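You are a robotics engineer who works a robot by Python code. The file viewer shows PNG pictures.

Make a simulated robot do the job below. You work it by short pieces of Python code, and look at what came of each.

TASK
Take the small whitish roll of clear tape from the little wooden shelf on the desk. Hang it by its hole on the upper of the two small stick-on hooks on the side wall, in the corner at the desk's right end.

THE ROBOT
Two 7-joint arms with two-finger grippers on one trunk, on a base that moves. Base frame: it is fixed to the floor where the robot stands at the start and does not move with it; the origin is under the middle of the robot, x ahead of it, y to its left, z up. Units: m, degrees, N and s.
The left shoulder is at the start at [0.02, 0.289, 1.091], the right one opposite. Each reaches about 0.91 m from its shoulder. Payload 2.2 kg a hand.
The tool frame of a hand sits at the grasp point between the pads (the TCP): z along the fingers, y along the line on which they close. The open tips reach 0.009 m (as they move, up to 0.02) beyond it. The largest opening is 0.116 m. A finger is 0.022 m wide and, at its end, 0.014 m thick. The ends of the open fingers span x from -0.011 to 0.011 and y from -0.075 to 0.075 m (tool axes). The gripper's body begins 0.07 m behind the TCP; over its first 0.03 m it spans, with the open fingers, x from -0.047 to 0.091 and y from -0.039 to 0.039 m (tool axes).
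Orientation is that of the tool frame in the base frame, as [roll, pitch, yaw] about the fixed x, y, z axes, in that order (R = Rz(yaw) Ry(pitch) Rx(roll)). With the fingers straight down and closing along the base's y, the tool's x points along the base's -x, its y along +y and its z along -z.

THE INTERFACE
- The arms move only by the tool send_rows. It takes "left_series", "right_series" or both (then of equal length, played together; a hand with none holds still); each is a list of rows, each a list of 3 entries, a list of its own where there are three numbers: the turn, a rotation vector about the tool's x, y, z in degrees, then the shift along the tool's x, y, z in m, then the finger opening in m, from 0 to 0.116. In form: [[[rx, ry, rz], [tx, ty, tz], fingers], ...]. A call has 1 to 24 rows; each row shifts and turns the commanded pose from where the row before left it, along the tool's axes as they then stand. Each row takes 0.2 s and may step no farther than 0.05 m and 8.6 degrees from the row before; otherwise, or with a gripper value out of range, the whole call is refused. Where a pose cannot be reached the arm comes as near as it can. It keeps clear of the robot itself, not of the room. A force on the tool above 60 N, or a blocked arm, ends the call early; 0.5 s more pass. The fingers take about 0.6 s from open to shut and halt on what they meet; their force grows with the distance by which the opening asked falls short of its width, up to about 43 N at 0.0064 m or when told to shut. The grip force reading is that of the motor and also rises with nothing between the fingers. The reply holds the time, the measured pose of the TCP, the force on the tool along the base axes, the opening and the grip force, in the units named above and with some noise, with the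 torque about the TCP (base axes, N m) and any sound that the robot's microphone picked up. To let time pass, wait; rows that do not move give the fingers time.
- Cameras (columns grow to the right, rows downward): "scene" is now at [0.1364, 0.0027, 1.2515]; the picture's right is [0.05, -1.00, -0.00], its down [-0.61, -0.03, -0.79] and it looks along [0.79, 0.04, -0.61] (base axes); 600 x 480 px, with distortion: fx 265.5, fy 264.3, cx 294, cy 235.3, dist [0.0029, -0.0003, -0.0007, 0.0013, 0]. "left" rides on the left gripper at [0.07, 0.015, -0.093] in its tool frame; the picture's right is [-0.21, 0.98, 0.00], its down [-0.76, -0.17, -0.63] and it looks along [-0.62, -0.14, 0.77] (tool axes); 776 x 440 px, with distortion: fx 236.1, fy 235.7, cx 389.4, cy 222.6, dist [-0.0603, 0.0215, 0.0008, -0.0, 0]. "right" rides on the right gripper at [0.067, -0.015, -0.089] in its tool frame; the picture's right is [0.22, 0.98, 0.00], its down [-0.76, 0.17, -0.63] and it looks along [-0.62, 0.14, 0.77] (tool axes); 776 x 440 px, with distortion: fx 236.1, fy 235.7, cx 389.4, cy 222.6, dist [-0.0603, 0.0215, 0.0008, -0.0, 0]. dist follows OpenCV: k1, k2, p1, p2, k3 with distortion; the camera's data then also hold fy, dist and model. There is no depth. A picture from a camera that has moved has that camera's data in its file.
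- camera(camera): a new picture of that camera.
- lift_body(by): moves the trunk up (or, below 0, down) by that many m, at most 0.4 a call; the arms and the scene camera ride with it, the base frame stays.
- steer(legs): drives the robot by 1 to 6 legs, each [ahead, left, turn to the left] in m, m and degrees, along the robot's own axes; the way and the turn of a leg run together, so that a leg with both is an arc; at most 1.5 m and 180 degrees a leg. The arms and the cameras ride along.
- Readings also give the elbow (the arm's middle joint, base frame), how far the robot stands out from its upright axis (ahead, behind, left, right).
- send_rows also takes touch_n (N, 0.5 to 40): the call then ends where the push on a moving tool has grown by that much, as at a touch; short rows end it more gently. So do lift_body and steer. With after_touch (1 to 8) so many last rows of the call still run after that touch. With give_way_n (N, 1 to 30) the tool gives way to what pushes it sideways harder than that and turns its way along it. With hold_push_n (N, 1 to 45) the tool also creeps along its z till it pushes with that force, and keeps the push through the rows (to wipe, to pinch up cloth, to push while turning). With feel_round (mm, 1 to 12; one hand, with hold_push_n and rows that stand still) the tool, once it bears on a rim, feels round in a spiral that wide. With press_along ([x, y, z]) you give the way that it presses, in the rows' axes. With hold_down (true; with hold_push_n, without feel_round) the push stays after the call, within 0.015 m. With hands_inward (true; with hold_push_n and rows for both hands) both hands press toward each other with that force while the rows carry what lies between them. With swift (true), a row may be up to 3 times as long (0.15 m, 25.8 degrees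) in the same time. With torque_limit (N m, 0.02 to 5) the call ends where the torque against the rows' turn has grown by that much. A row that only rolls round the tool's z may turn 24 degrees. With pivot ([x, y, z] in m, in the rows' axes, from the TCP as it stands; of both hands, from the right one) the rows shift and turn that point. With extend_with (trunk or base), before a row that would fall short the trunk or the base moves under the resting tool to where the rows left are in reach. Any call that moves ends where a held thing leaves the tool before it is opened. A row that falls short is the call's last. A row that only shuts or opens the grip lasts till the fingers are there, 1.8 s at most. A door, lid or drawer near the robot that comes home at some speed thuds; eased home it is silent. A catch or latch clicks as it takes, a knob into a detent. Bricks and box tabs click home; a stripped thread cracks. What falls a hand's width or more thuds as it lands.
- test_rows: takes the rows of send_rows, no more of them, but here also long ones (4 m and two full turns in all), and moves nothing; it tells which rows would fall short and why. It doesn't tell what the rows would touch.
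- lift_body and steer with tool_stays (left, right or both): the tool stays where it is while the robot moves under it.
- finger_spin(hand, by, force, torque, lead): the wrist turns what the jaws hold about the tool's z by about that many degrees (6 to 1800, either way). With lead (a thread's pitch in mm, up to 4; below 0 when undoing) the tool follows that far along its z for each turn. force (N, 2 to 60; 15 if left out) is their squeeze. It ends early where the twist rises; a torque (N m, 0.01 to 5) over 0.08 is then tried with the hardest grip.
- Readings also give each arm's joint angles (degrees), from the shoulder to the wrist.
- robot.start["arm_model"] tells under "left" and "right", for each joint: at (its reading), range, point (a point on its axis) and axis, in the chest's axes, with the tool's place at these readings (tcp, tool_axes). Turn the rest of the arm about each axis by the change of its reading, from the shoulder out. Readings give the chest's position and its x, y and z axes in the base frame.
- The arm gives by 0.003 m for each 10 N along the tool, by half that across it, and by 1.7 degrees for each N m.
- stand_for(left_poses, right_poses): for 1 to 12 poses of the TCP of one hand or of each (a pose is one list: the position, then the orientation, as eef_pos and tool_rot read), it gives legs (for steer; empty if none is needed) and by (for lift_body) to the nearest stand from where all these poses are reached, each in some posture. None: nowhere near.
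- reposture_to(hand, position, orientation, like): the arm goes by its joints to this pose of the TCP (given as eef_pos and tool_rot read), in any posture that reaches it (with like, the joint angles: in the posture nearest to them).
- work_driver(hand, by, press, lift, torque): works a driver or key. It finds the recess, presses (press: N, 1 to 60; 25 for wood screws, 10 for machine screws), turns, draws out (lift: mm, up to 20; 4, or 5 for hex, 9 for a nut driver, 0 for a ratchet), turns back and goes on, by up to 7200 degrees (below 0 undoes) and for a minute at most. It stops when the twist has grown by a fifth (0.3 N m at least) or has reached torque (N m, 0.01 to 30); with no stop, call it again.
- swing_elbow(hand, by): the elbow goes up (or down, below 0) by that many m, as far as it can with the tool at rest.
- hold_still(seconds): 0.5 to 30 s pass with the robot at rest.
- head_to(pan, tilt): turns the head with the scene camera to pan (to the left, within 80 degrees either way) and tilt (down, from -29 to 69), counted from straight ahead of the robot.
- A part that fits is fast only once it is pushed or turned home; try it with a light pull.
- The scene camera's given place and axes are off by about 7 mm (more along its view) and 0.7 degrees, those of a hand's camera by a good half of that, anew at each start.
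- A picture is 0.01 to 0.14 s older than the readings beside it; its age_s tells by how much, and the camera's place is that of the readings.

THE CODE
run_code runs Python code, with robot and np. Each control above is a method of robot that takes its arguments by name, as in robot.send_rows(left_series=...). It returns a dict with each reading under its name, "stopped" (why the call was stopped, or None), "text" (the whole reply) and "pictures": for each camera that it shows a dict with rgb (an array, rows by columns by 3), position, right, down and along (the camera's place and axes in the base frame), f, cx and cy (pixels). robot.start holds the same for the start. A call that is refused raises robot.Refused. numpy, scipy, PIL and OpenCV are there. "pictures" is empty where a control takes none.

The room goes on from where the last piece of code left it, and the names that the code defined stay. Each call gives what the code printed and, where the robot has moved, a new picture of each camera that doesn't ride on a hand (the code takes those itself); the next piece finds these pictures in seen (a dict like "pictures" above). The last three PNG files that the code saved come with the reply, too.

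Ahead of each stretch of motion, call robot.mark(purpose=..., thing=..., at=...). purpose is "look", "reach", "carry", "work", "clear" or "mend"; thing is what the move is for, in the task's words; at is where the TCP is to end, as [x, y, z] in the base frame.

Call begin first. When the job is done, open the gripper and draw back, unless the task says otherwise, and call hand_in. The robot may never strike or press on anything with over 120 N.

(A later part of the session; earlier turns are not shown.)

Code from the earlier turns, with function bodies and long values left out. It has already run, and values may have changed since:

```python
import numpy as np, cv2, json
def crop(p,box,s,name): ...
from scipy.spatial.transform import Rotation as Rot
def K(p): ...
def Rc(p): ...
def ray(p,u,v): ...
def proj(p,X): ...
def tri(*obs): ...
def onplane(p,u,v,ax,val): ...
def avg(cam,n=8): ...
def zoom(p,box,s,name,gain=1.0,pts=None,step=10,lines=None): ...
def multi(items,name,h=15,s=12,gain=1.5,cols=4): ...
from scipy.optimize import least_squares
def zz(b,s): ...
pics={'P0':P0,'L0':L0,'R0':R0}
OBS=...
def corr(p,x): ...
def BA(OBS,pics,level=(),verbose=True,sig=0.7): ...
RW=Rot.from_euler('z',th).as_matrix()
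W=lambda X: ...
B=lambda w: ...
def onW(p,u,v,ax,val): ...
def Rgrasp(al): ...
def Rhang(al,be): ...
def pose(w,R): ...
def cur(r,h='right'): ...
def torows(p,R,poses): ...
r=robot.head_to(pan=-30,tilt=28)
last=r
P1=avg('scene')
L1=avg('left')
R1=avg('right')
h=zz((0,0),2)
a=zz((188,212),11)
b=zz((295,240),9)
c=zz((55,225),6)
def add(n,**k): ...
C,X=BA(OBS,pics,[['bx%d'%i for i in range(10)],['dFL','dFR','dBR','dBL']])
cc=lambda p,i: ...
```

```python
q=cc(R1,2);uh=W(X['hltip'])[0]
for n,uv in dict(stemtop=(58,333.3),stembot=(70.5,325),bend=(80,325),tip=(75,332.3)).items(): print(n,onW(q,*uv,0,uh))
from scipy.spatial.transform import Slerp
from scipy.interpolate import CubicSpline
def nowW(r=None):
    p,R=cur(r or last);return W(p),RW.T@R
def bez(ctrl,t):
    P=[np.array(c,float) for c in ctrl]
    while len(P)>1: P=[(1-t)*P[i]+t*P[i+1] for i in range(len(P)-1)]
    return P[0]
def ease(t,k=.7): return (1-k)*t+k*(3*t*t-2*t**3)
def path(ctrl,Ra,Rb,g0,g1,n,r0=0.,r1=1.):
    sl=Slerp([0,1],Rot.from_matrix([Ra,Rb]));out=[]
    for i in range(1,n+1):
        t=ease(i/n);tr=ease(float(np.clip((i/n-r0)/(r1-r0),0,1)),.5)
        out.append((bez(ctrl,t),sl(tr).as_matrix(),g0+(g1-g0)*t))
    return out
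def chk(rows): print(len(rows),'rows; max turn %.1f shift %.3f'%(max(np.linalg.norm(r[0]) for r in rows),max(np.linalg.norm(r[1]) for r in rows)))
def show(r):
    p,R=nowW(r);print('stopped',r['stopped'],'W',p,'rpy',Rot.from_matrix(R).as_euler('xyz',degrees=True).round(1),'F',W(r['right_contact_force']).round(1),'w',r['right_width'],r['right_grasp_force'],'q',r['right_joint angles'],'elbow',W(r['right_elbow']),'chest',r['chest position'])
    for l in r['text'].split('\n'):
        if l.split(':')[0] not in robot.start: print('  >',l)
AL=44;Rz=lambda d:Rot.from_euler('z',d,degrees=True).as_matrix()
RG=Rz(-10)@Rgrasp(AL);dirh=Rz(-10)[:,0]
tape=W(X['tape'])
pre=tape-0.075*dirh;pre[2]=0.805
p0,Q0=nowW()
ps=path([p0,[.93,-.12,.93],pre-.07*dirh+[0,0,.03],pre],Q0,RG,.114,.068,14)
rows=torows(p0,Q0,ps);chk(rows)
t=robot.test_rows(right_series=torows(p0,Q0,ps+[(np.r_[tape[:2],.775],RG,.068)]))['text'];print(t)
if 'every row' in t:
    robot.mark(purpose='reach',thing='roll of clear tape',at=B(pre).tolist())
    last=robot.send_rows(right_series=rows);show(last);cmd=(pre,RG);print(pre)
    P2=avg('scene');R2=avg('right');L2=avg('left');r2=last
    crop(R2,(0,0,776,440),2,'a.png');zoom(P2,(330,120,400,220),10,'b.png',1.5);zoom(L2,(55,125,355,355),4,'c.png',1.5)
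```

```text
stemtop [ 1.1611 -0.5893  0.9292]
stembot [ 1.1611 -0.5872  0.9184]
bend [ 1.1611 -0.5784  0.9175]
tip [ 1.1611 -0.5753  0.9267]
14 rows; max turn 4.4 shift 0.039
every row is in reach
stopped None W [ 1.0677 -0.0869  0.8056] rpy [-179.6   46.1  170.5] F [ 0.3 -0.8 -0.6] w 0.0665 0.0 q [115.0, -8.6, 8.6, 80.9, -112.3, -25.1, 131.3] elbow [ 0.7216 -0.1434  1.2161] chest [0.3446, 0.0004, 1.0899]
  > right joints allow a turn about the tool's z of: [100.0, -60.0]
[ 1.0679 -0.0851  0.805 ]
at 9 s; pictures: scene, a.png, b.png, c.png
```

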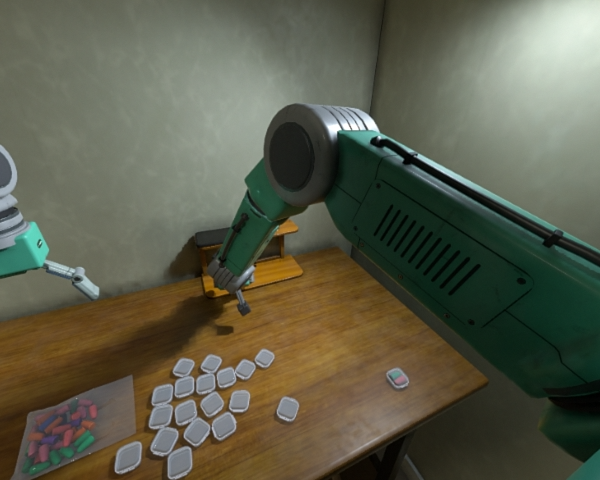

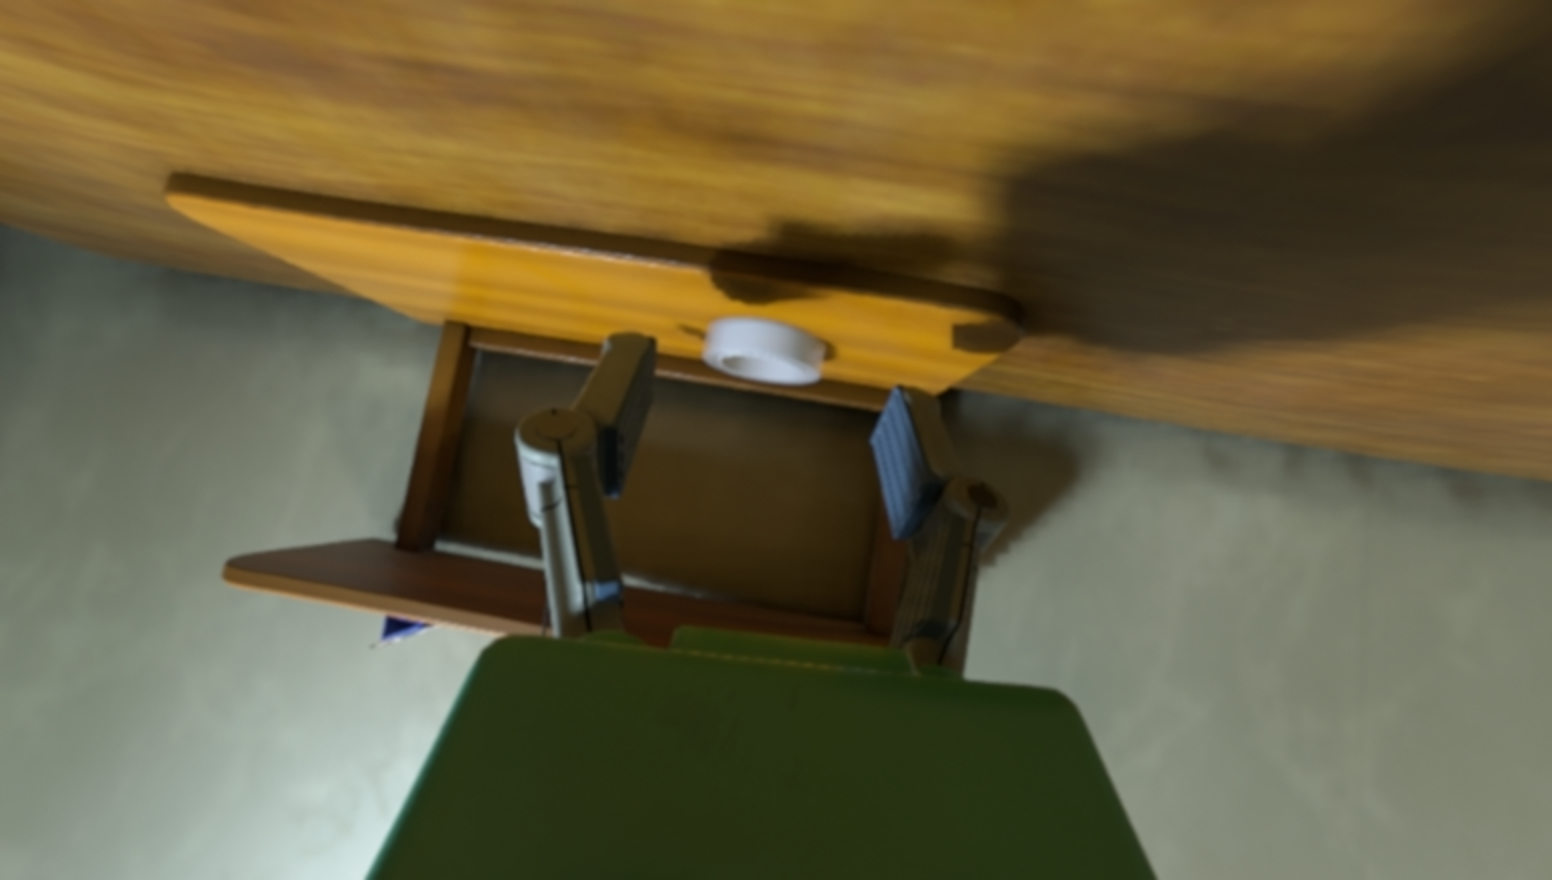

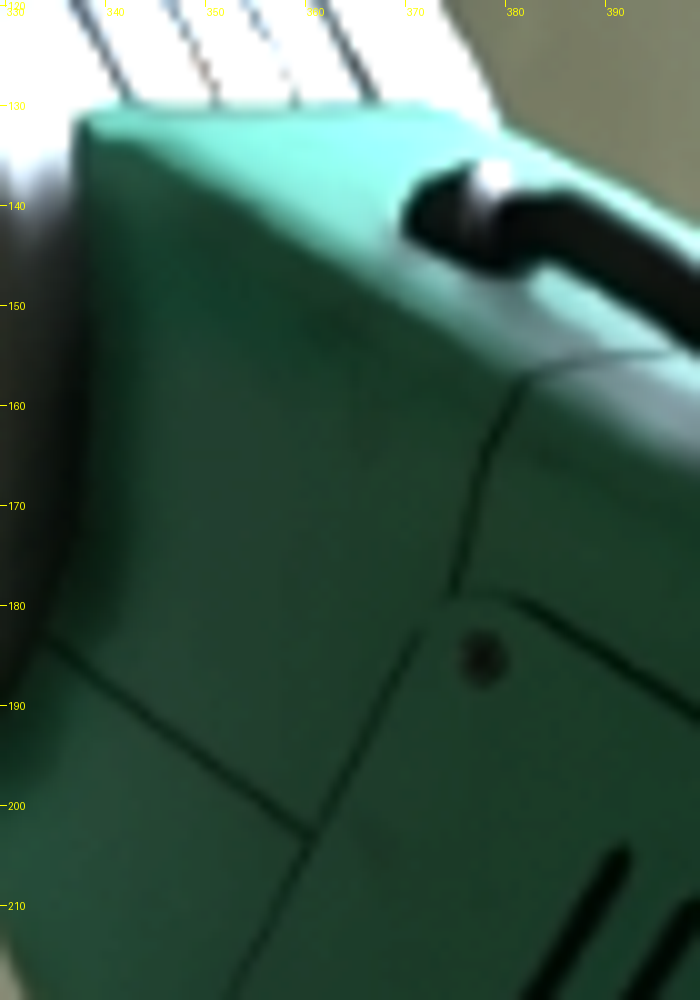

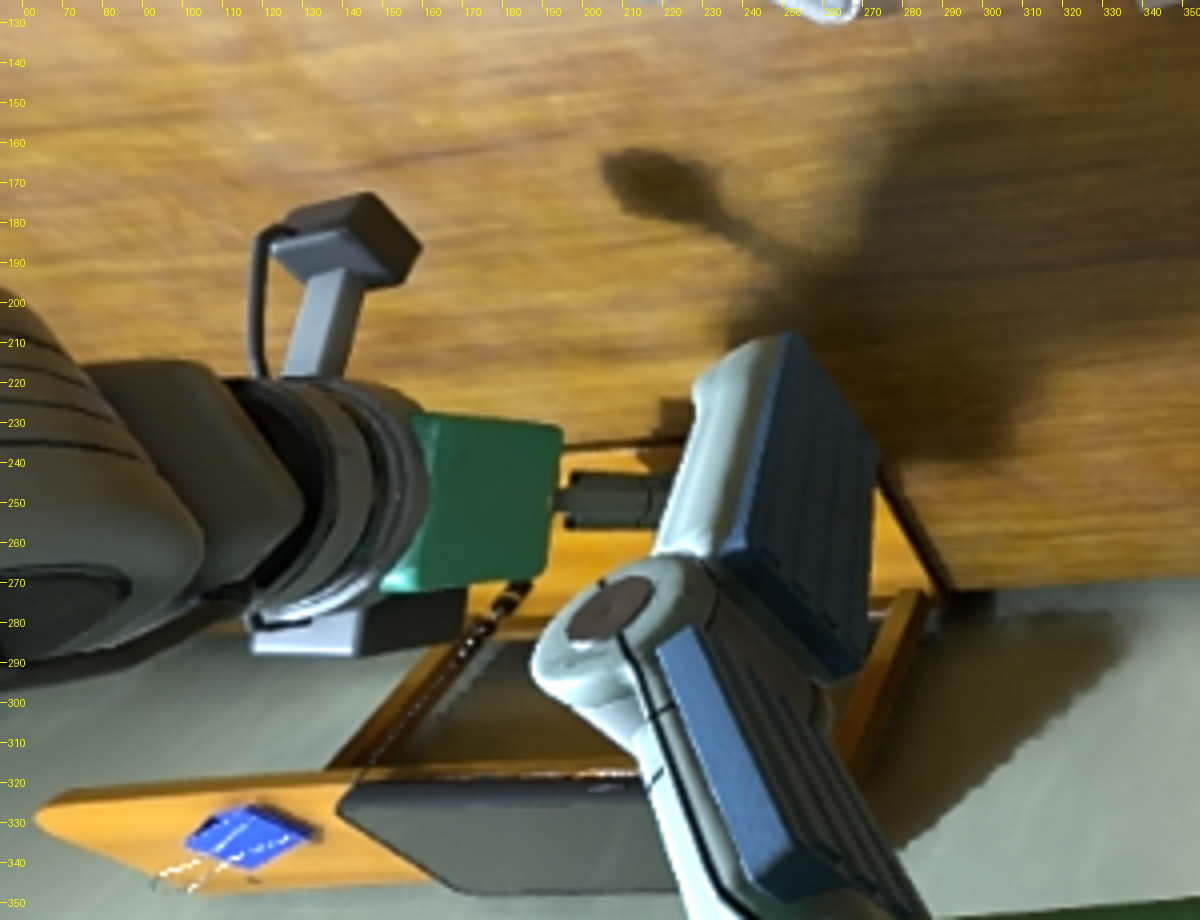

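```python
zoom(R2,(280,140,490,280),7,'a.png',2.0)
zoom(R1,(215,150,545,300),5,'b.png',2.0)
zoom(R2,(70,75,290,335),5,'c.png',2.0)
```

```text
at 9 s; pictures: a.png, b.png, c.png
```

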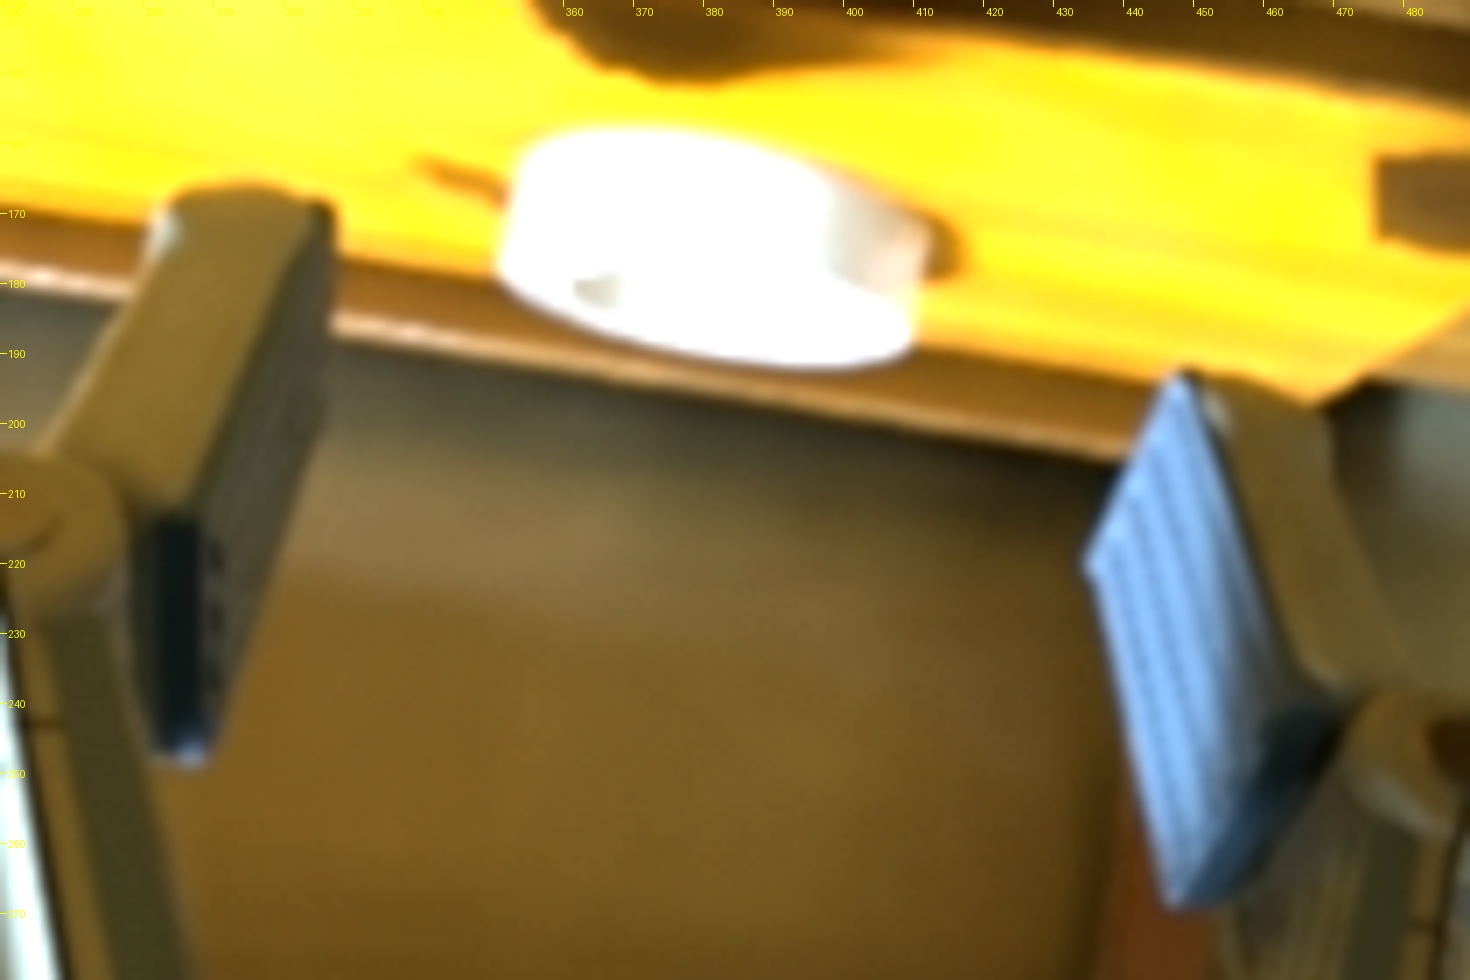

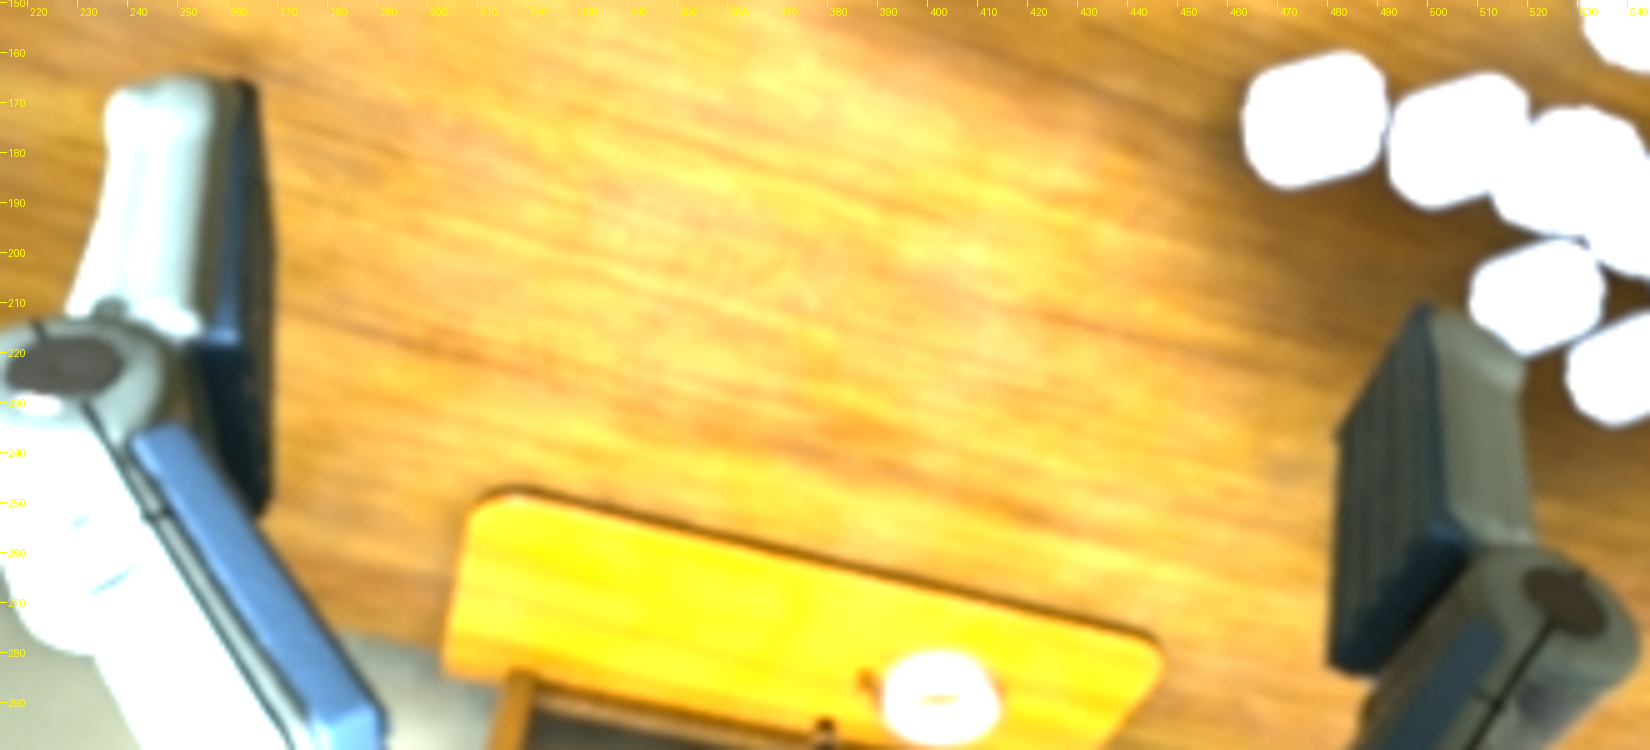

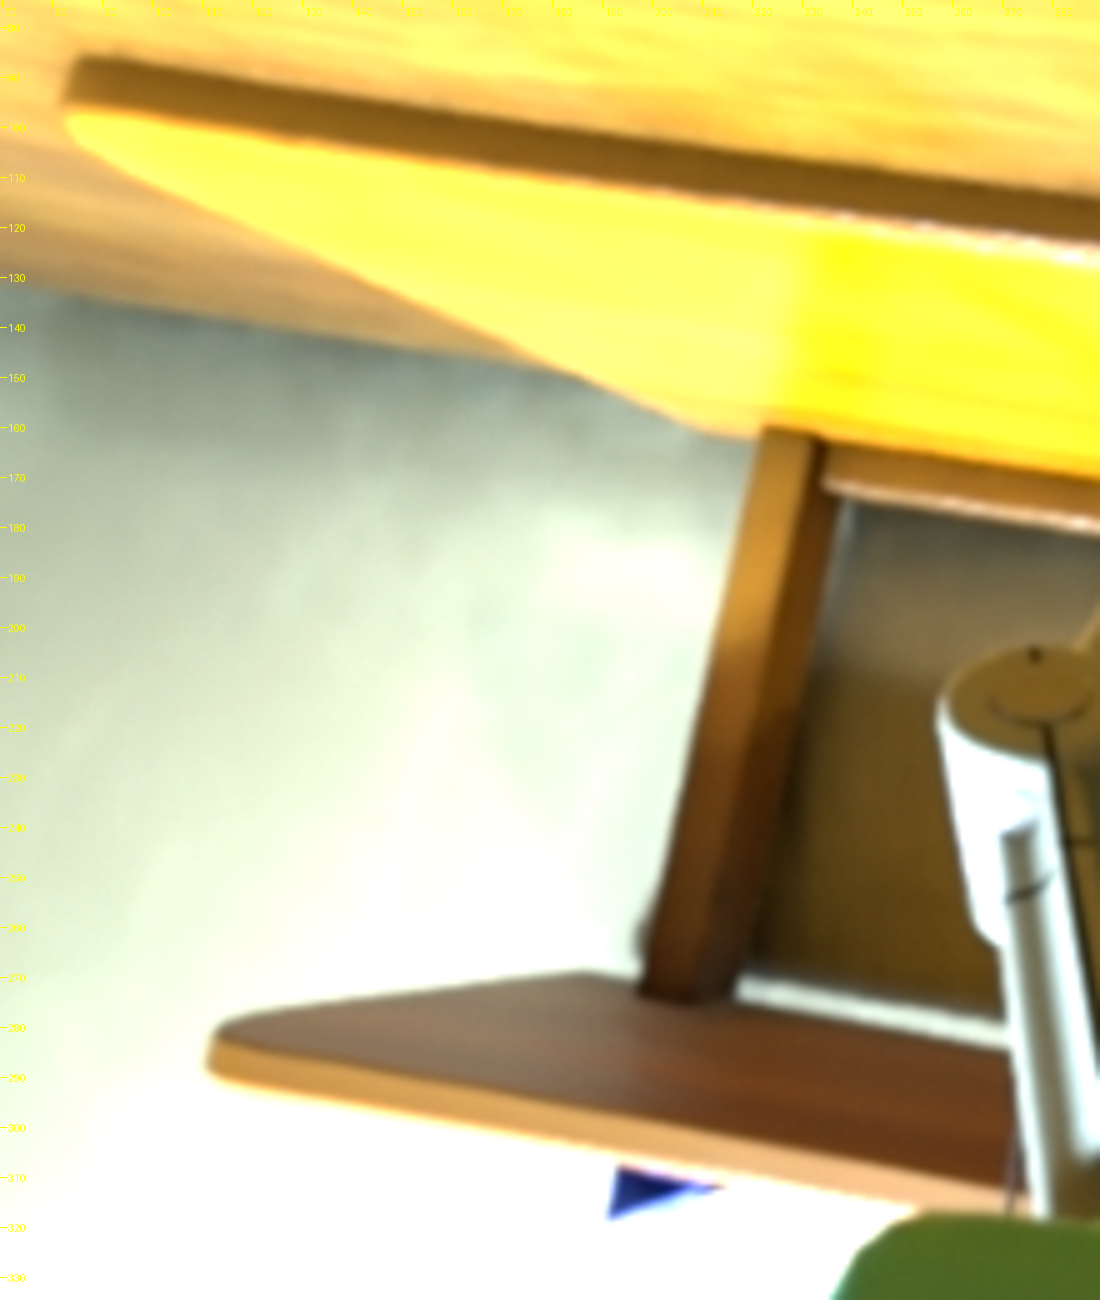

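```python
pics['R2']=R2
add('tape',R2=(381.5,175));add('postR',R2=(226.8,160.2))
p,R=cur(r2)
camT=dict(R2);camT['position']=R.T@(R2['position']-p)
for k in ('right','down','along'): camT[k]=R.T@R2[k]
print({k:camT[k] for k in ('position','right','down','along')})
FT=[((265.5,166),-.0571),((499,209.5),.0571),((481.5,236),.0571),((327.5,168.3),-.03325),((448,191.5),.03325),((434.2,220),.03325),((446,269.5),.03325),((480,283),.0571)]
for nm,q in (('nominal',camT),('BA',corr(camT,C[2]))):
    print(nm);[print(' ',onplane(q,*uv,1,y)) for uv,y in FT]
def BA2(OBS,pics,level=(),sig=0.6):
    names=list(OBS);X0=np.array([tri(*[(pics[k],*uv) for k,uv in OBS[n].items()])[0] for n in names])
    ci={'P':0,'L':1,'R':2};pk=list(pics);m=18+6*len(pk)
    pr=np.r_[[.005,.005,.01],np.radians([.6]*3),np.tile(np.r_[[.003,.003,.01],np.radians([.4]*3)],2),np.tile(np.r_[[.0007]*3,np.radians([.1]*3)],len(pk))]
    def f(x):
        C=x[:18].reshape(3,6);E=x[18:m].reshape(-1,6);X=x[m+1:].reshape(-1,3);q={k:corr(pics[k],C[ci[k[0]]]+E[i]) for i,k in enumerate(pk)}
        r=[x[:m]/pr]
        for k in pk:
            ii=[i for i,n in enumerate(names) if k in OBS[n]]
            if ii: r.append(((proj(q[k],X[ii])-[OBS[names[i]][k] for i in ii])/sig).ravel())
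        for g in level:
            z=X[[names.index(n) for n in g],2];r.append((z-z.mean())/.001)
        z2=x[m];T=[[.011,-.0571,.009],[.011,.0571,.009],[-.011,.0571,.009],[.011,-.03325,z2],[.011,.03325,z2],[-.011,.03325,z2]]
        r.append(((proj(corr(camT,C[2]),T)-[u for u,_ in FT[:6]])/1.5).ravel())
        return np.concatenate(r)
    s=least_squares(f,np.r_[np.zeros(m),.018,X0.ravel()],x_scale=.01)
    C=s.x[:18].reshape(3,6);E=s.x[18:m].reshape(-1,6)
    print(s.cost,'z2',s.x[m],'ft res',s.fun[-12:]*1.5);print(C[:,:3]*1000,np.degrees(C[:,3:]))
    return C,dict(zip(names,s.x[m+1:].reshape(-1,3))),{k:corr(pics[k],C[ci[k[0]]]+E[i]) for i,k in enumerate(pk)}
LV=[['bx%d'%i for i in range(10)],['dFL','dFR','dBR','dBL']]
C,X,Q=BA2(OBS,pics,LV)
for n in ['dFL','dFR','dBR','dBL','hltip','hlTN','hlBN','tape','charm','charmtop','postR','topBR']: print(n,W(X[n]))
def ring(c,r,ax=np.eye(3),n=60):
    t=np.linspace(0,2*np.pi,n);return np.array(c)+r*(np.outer(np.cos(t),ax[:,0])+np.outer(np.sin(t),ax[:,1]))
D,H,d=.048,.0135,.036
for k,box,s,nm in (('R2',(335,145,425,205),14,'a.png'),('R1',(380,272,425,305),20,'b.png')):
    zoom(Q[k],box,s,nm,1.2,lines=[proj(Q[k],ring(X['tape']+[0,0,dz],rr/2)) for dz,rr in ((H/2,D),(-H/2,D),(H/2,d))])
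```

```text
{'position': array([ 0.0651, -0.014 , -0.0894]), 'right': array([0.2137, 0.9769, 0.0002]), 'down': array([-0.7562,  0.1657, -0.633 ]), 'along': array([-0.6185,  0.1352,  0.774 ])}
nominal
  [ 0.01   -0.0571  0.0041]
  [0.0073 0.0571 0.009 ]
  [-0.0126  0.0571  0.0098]
  [ 0.0056 -0.0333  0.0202]
  [0.0035 0.0332 0.0243]
  [-0.0193  0.0333  0.0263]
  [-0.019   0.0333 -0.0136]
  [-0.0283  0.0571 -0.0116]
BA
  [ 0.0192 -0.0571 -0.0037]
  [0.0167 0.0571 0.0006]
  [-0.0031  0.0571  0.0011]
  [ 0.0144 -0.0333  0.0129]
  [0.0128 0.0333 0.0157]
  [-0.0098  0.0333  0.0174]
  [-0.0095  0.0333 -0.0221]
  [-0.0187  0.0571 -0.0203]
48.30674774008101 z2 0.0190960650932562 ft res [ 4.1389  1.5098 -2.9658 -0.644  -3.8468  2.2641 -1.7099 -1.5391  2.0024
 -1.3028  2.2907  0.6327]
[[ 3.0203 -0.6516  1.1908]
 [ 4.9625  3.3522 19.0019]
 [ 1.9402 -4.5447 -3.8663]] [[-0.2463  0.9049  0.0398]
 [-0.2616  0.1482  0.3008]
 [-0.924  -0.0945  0.1872]]
dFL [0.6274 0.6863 0.7404]
dFR [ 0.6158 -0.5073  0.7403]
dBR [ 1.2111 -0.5154  0.7411]
dBL [1.219  0.6849 0.7407]
hltip [ 1.1642 -0.5758  0.9247]
hlTN [ 1.1527 -0.5938  0.9441]
hlBN [ 1.1503 -0.5925  0.9094]
tape [ 1.1453 -0.0999  0.7613]
charm [ 1.1232 -0.1603  0.8015]
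charmtop [ 1.1249 -0.162   0.8937]
postR [ 1.1982 -0.2797  0.754 ]
topBR [ 1.2033 -0.3116  0.8946]
at 9 s; pictures: a.png, b.png
```

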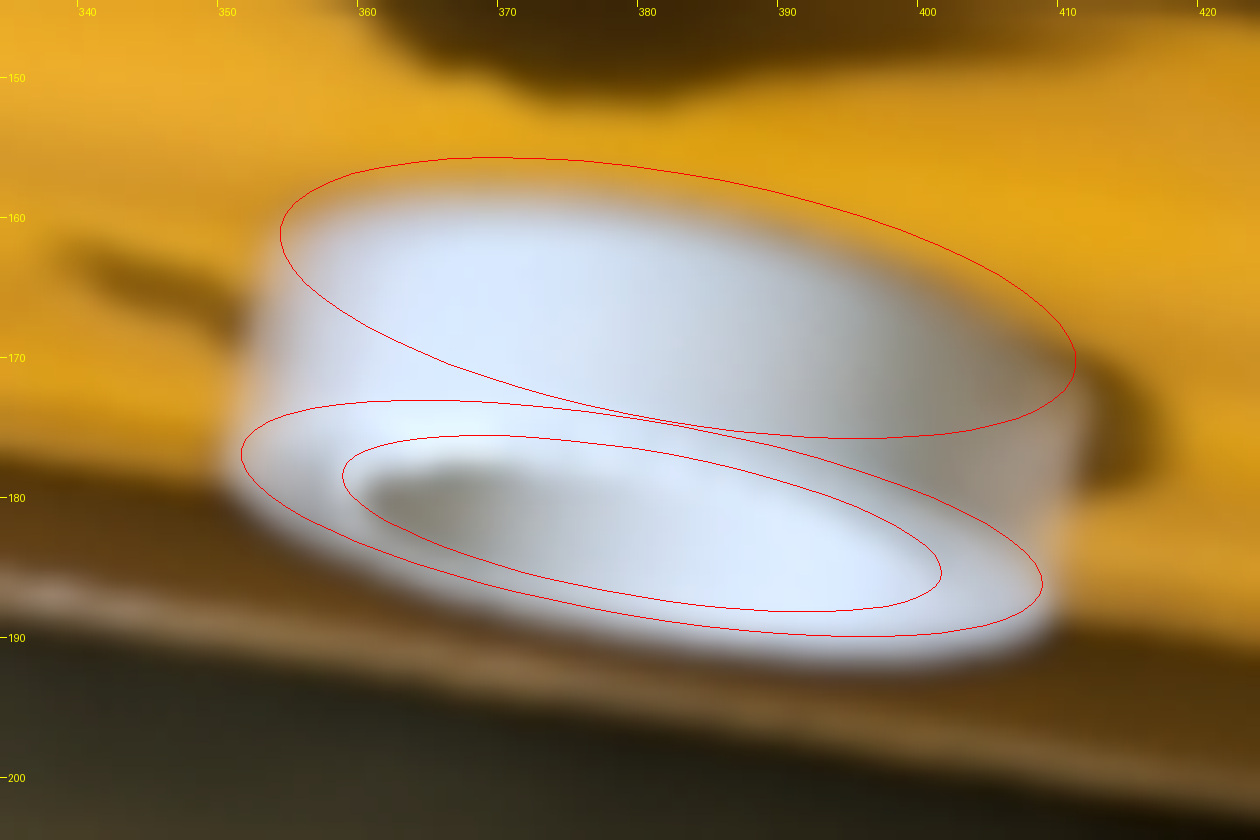

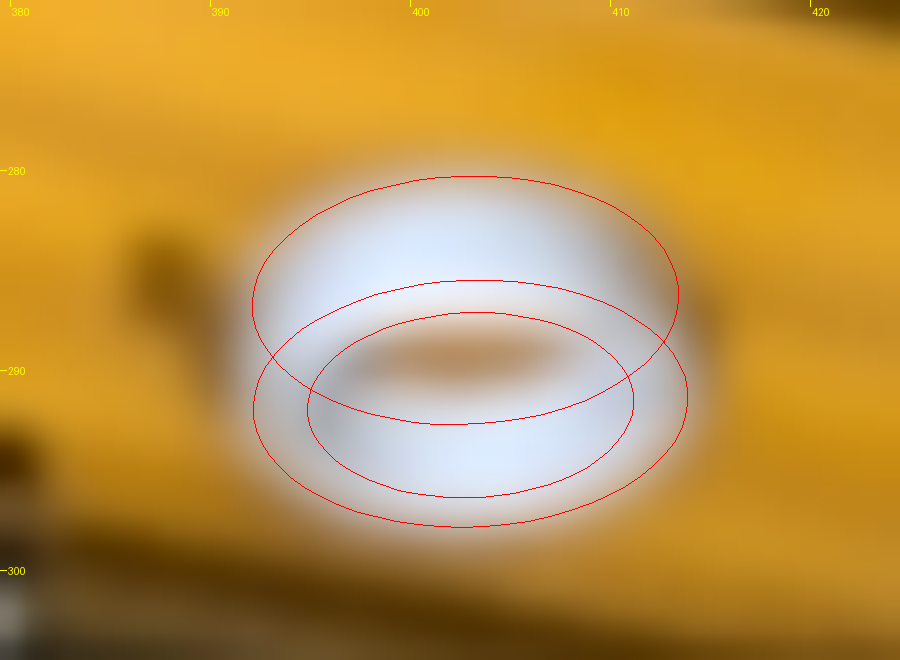

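```python
add('tape',R2=(381.4,176.6))
def corr2(p,x):
    q=corr(p,x[:6]);q['f']=p['f']*(1+x[6]);q['fy']=p['fy']*(1+x[6]);q['cx']=p['cx']+x[7]*100;q['cy']=p['cy']+x[8]*100;q['dist']=np.array(p['dist'])+[x[9],0,0,0,0];return q
def BA3(OBS,pics,level=(),sig=0.5):
    names=[n for n in OBS if len(OBS[n])>1];X0=np.array([tri(*[(pics[k],*uv) for k,uv in OBS[n].items()])[0] for n in names])
    ci={'P':0,'L':1,'R':2};pk=list(pics);m=30+6*len(pk);intr=[.01,.02,.02,.003]
    pr=np.r_[[.005,.005,.01],np.radians([.6]*3),intr,np.tile(np.r_[[.003,.003,.007],np.radians([.4]*3),intr],2),np.tile(np.r_[[.0007]*3,np.radians([.1]*3)],len(pk))]
    def cams(x):
        C=x[:30].reshape(3,10);E=x[30:m].reshape(-1,6)
        return C,{k:corr2(pics[k],C[ci[k[0]]]+np.r_[E[i],0,0,0,0]) for i,k in enumerate(pk)}
    def f(x):
        C,q=cams(x);X=x[m+3:].reshape(-1,3)
        r=[x[:m]/pr]
        for k in pk:
            ii=[i for i,n in enumerate(names) if k in OBS[n]]
            if ii: r.append(((proj(q[k],X[ii])-[OBS[names[i]][k] for i in ii])/sig).ravel())
        for g in level:
            z=X[[names.index(n) for n in g],2];r.append((z-z.mean())/.001)
        z2,y1,y2=x[m:m+3];T=[[.011,-y1,.009],[.011,y1,.009],[-.011,y1,.009],[.011,-y2,z2],[.011,y2,z2],[-.011,y2,z2]]
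        r.append([(z2-.019)/.001,(y1-.059)/.002,(y2-.0333)/.002])
        r.append(((proj(corr2(camT,C[2]),T)-[u for u,_ in FT[:6]])/1.5).ravel())
        return np.concatenate(r)
    s=least_squares(f,np.r_[np.zeros(m),.018,.059,.033,X0.ravel()],x_scale=.01)
    C,q=cams(s.x)
    print(s.cost,'z2,y1,y2',s.x[m:m+3],'ft res',(s.fun[-12:]*1.5).round(1));print(C[:,:3]*1000,np.degrees(C[:,3:6]),C[:,6:])
    return C,dict(zip(names,s.x[m+3:].reshape(-1,3))),q
C,X,Q=BA3(OBS,pics,LV)
for n in ['dFL','dFR','dBR','dBL','hltip','hlTN','hlBN','tape','charm','charmtop','postR','topBR']: print(n,W(X[n]))
D,H,d=.05,.013,.036
for k,box,s,nm in (('R2',(335,145,425,205),14,'a.png'),):
    zoom(Q[k],box,s,nm,1.2,lines=[proj(Q[k],ring(X['tape']+[0,0,dz],rr/2)) for dz,rr in ((H/2,D),(-H/2,D),(H/2,d))])
# body corners from the left camera, on planes of the tool frame
p,R=cur(r2);q=corr2(L2,C[1]);z4=zz((55,125),4)
def onT(q,uv,y,p=p,R=R):
    o,dd=ray(q,*uv);o=R.T@(o-p);dd=R.T@dd;return o+dd*(y-o[1])/dd[1]
for nm,xy,y in (('box',(466,641),.02),('box',(358,657),.02),('body',(545,575),.039),('body',(563,428),.039),('cam',(372,193),0),('cam',(423,247),0)): print(nm,onT(q,z4(*xy),y))
```

```text
26.032105411708613 z2,y1,y2 [0.0185 0.0627 0.034 ] ft res [ 0.3  0.3 -0.5  0.  -0.6  1.2  0.4 -0.3 -0.3 -0.6  0.7 -0.2]
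[[  4.0244  -3.5343  -3.6706]
 [  3.2996   0.96     7.6491]
 [  1.6226  -3.144  -10.9812]] [[-0.3391  0.7384 -0.1456]
 [-0.1846  0.1288  0.1514]
 [-0.4115 -0.0335  0.0367]] [[-0.003  -0.0086 -0.0013 -0.0004]
 [ 0.0069 -0.0018 -0.0061  0.002 ]
 [-0.0029 -0.0067 -0.0148 -0.0016]]
dFL [0.6193 0.6841 0.7457]
dFR [ 0.6124 -0.5094  0.7455]
dBR [ 1.207  -0.5145  0.746 ]
dBL [1.2084 0.6811 0.7459]
hltip [ 1.1595 -0.5747  0.93  ]
hlTN [ 1.1475 -0.5921  0.9496]
hlBN [ 1.1459 -0.5916  0.9148]
tape [ 1.1397 -0.0993  0.7651]
charm [ 1.117  -0.16    0.8066]
charmtop [ 1.1185 -0.1614  0.899 ]
postR [ 1.193  -0.2801  0.7573]
topBR [ 1.1982 -0.3114  0.8993]
box [-0.0446  0.02   -0.0842]
box [-0.0439  0.02   -0.1197]
body [-0.0231  0.039  -0.0798]
body [ 0.0254  0.039  -0.0806]
cam [ 0.0921  0.     -0.1178]
cam [ 0.0805  0.     -0.0987]
at 9 s; pictures: a.png
```

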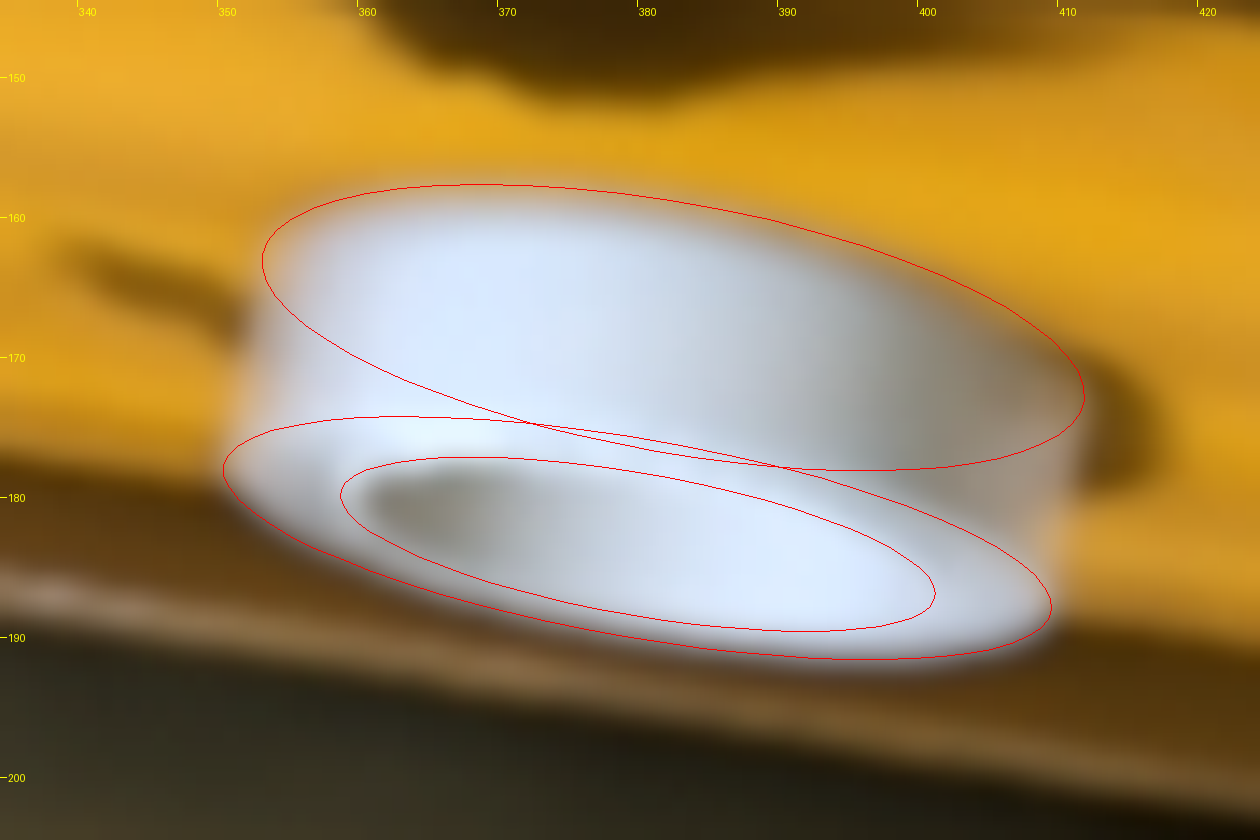

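```python
tape=W(X['tape']);g=tape-0.0064*dirh;g[2]=0.7835
p0,Q0=nowW()
ps=path([p0,(p0+g)/2+[0,0,-.002],g],Q0,RG,.068,.068,7)
rows=torows(p0,Q0,ps);chk(rows)
robot.mark(purpose='reach',thing='roll of clear tape',at=B(g).tolist())
last=robot.send_rows(right_series=rows);show(last);print(g)
R3=avg('right');L3=avg('left');r3=last
crop(R3,(0,0,776,440),2,'a.png')
q=corr2(R3,C[2])
zoom(q,(285,140,485,270),7,'b.png',1.3,lines=[proj(q,ring(X['tape']+[0,0,dz],rr/2)) for dz,rr in ((H/2,D),(-H/2,D),(H/2,d))])
zoom(L3,(55,125,355,355),4,'c.png',1.5)
```

```text
7 rows; max turn 0.1 shift 0.013
stopped None W [ 1.1327 -0.0979  0.7846] rpy [-179.9   45.9  169.9] F [-0.3 -0.3 -0.7] w 0.0665 0.0 q [104.7, -6.1, 8.1, 60.8, -92.5, -22.2, 106.0] elbow [ 0.7417 -0.1609  1.1518] chest [0.345, 0.0002, 1.0899]
  > right joints allow a turn about the tool's z of: [70.0, -270.0]
[ 1.1334 -0.0982  0.7835]
at 11 s; pictures: scene, a.png, b.png, c.png
```

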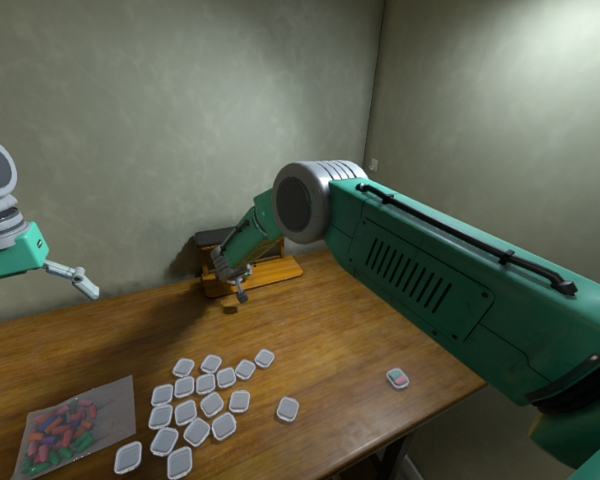

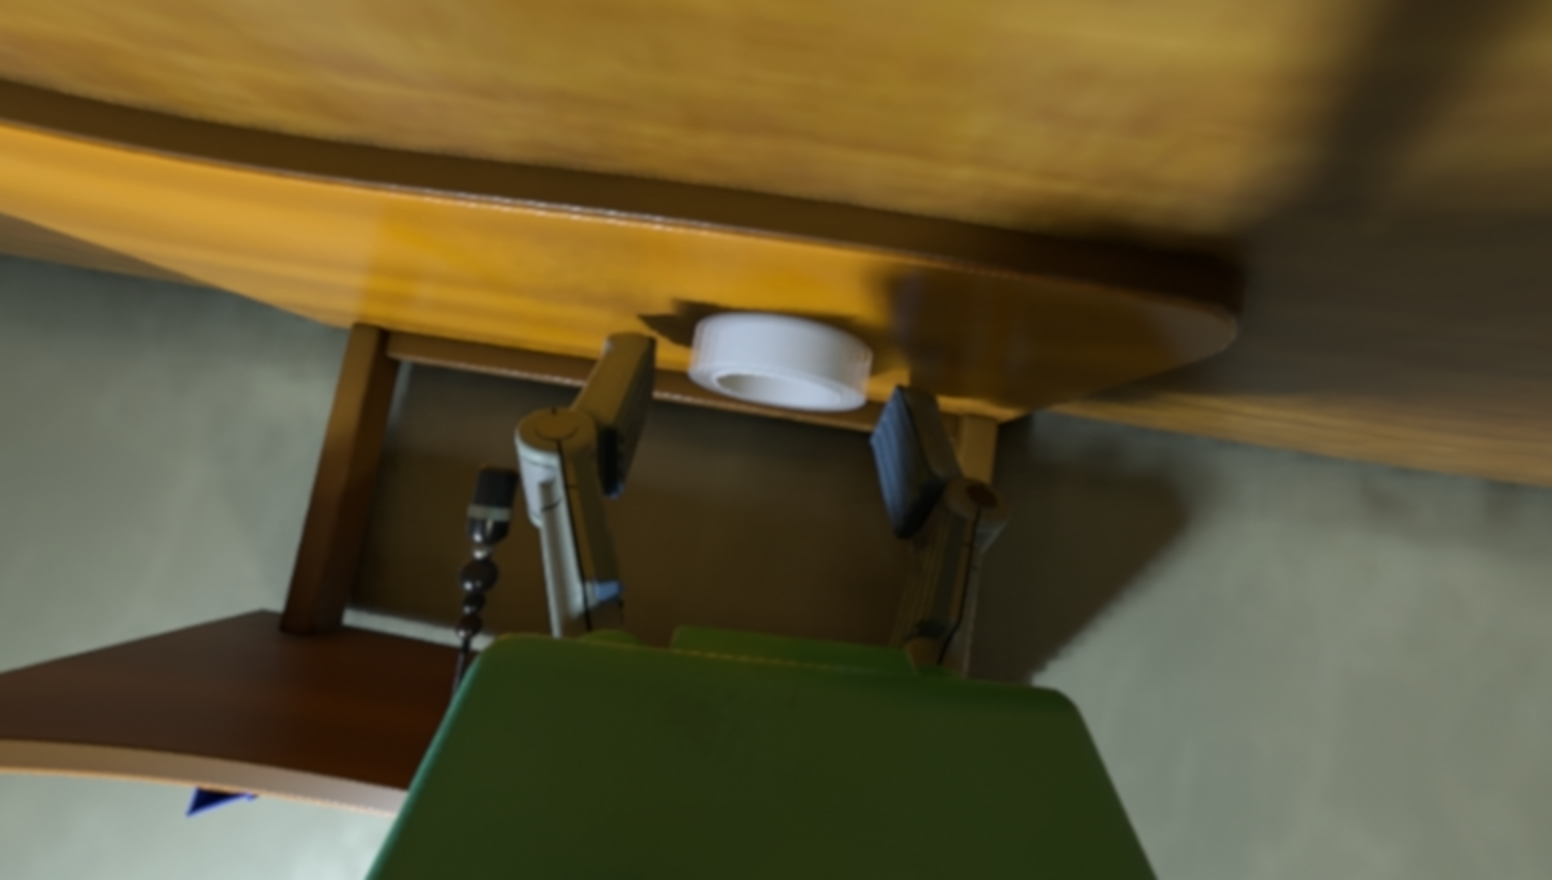

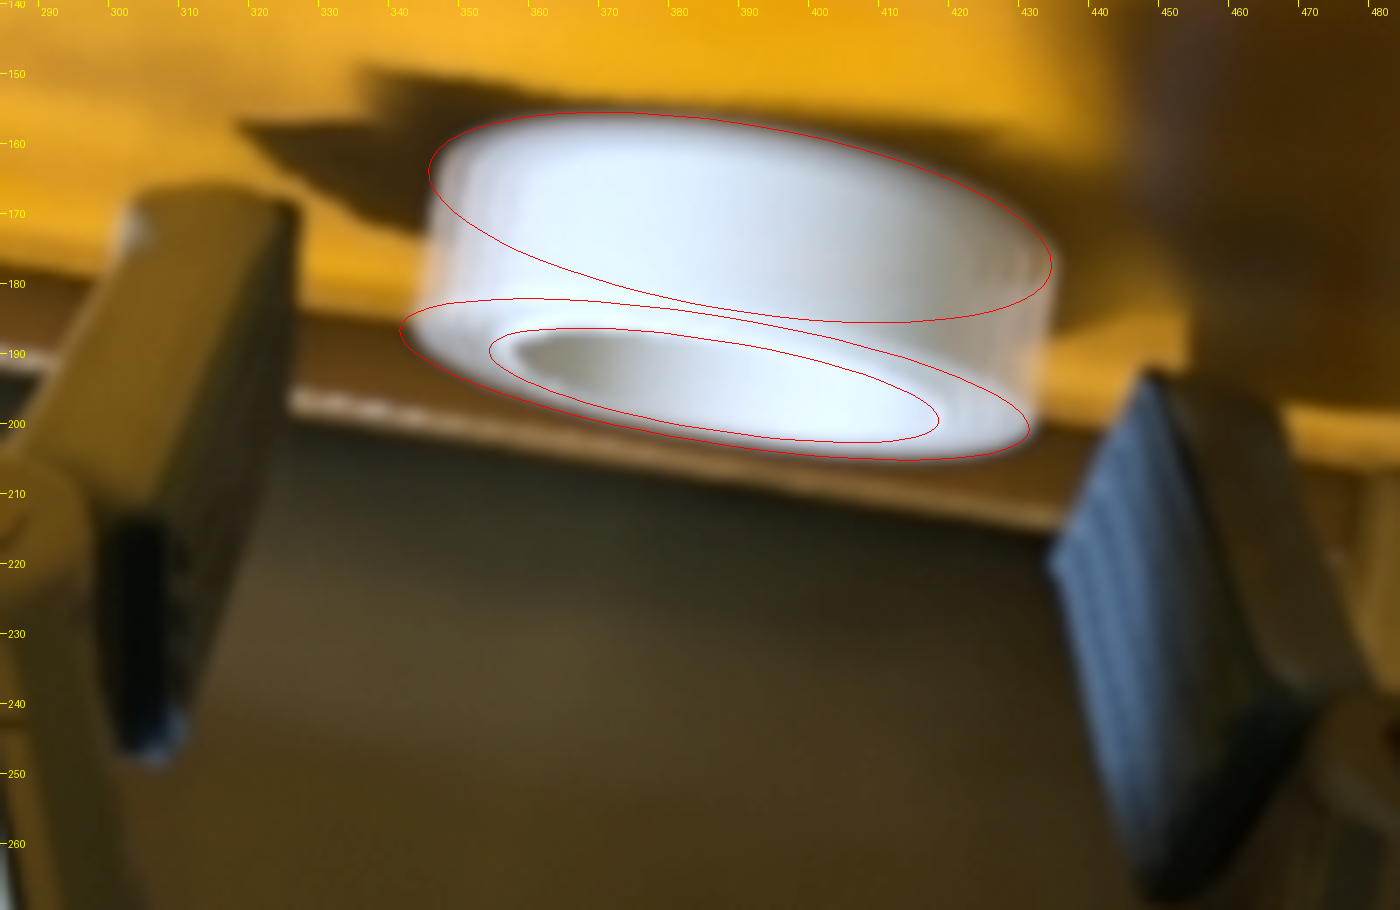

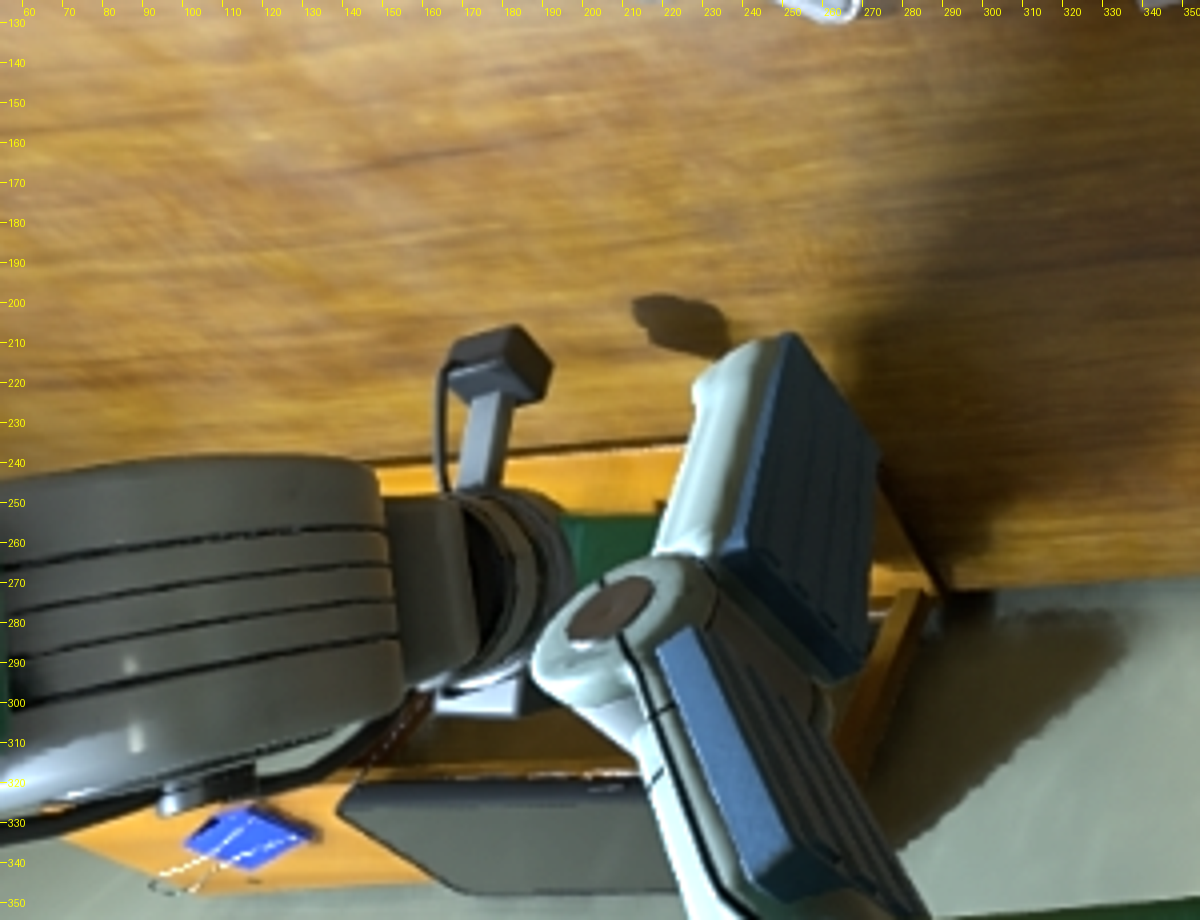

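```python
P3=avg('scene',12)
p0,Q0=nowW();g=p0+[.001,.0003,-.0027]
rows=torows(p0,Q0,[((p0+g)/2,Q0,.062),(g,Q0,.056),(g,Q0,.05),(g,Q0,.044),(g,Q0,.044)])
robot.mark(purpose='reach',thing='roll of clear tape',at=B(g).tolist())
last=robot.send_rows(right_series=rows);show(last);print(g)
R4=avg('right');r4=last
q=corr2(R4,C[2])
zoom(q,(285,140,485,270),7,'b.png',1.3,lines=[proj(q,ring(X['tape']+[0,0,dz],rr/2)) for dz,rr in ((H/2,D),(-H/2,D),(H/2,d))])
zoom(P3,(358,148,390,180),24,'a.png',1.6,step=5)
```

```text
stopped None W [ 1.1331 -0.0979  0.7822] rpy [-179.8   45.9  170. ] F [ 0.  -0.2 -0.4] w 0.0475 39.9 q [104.0, -6.0, 8.3, 59.7, -91.7, -22.5, 104.6] elbow [ 0.7384 -0.1601  1.1519] chest [0.345, 0.0002, 1.0899]
  > left_mean force: [-0.03, 0.04, 0.12]
  > right_mean force: [0.05, -0.09, 0.17]
  > right joints allow a turn about the tool's z of: [70.0, -270.0]
[ 1.1337 -0.0976  0.7819]
at 13 s; pictures: scene, b.png, a.png
```

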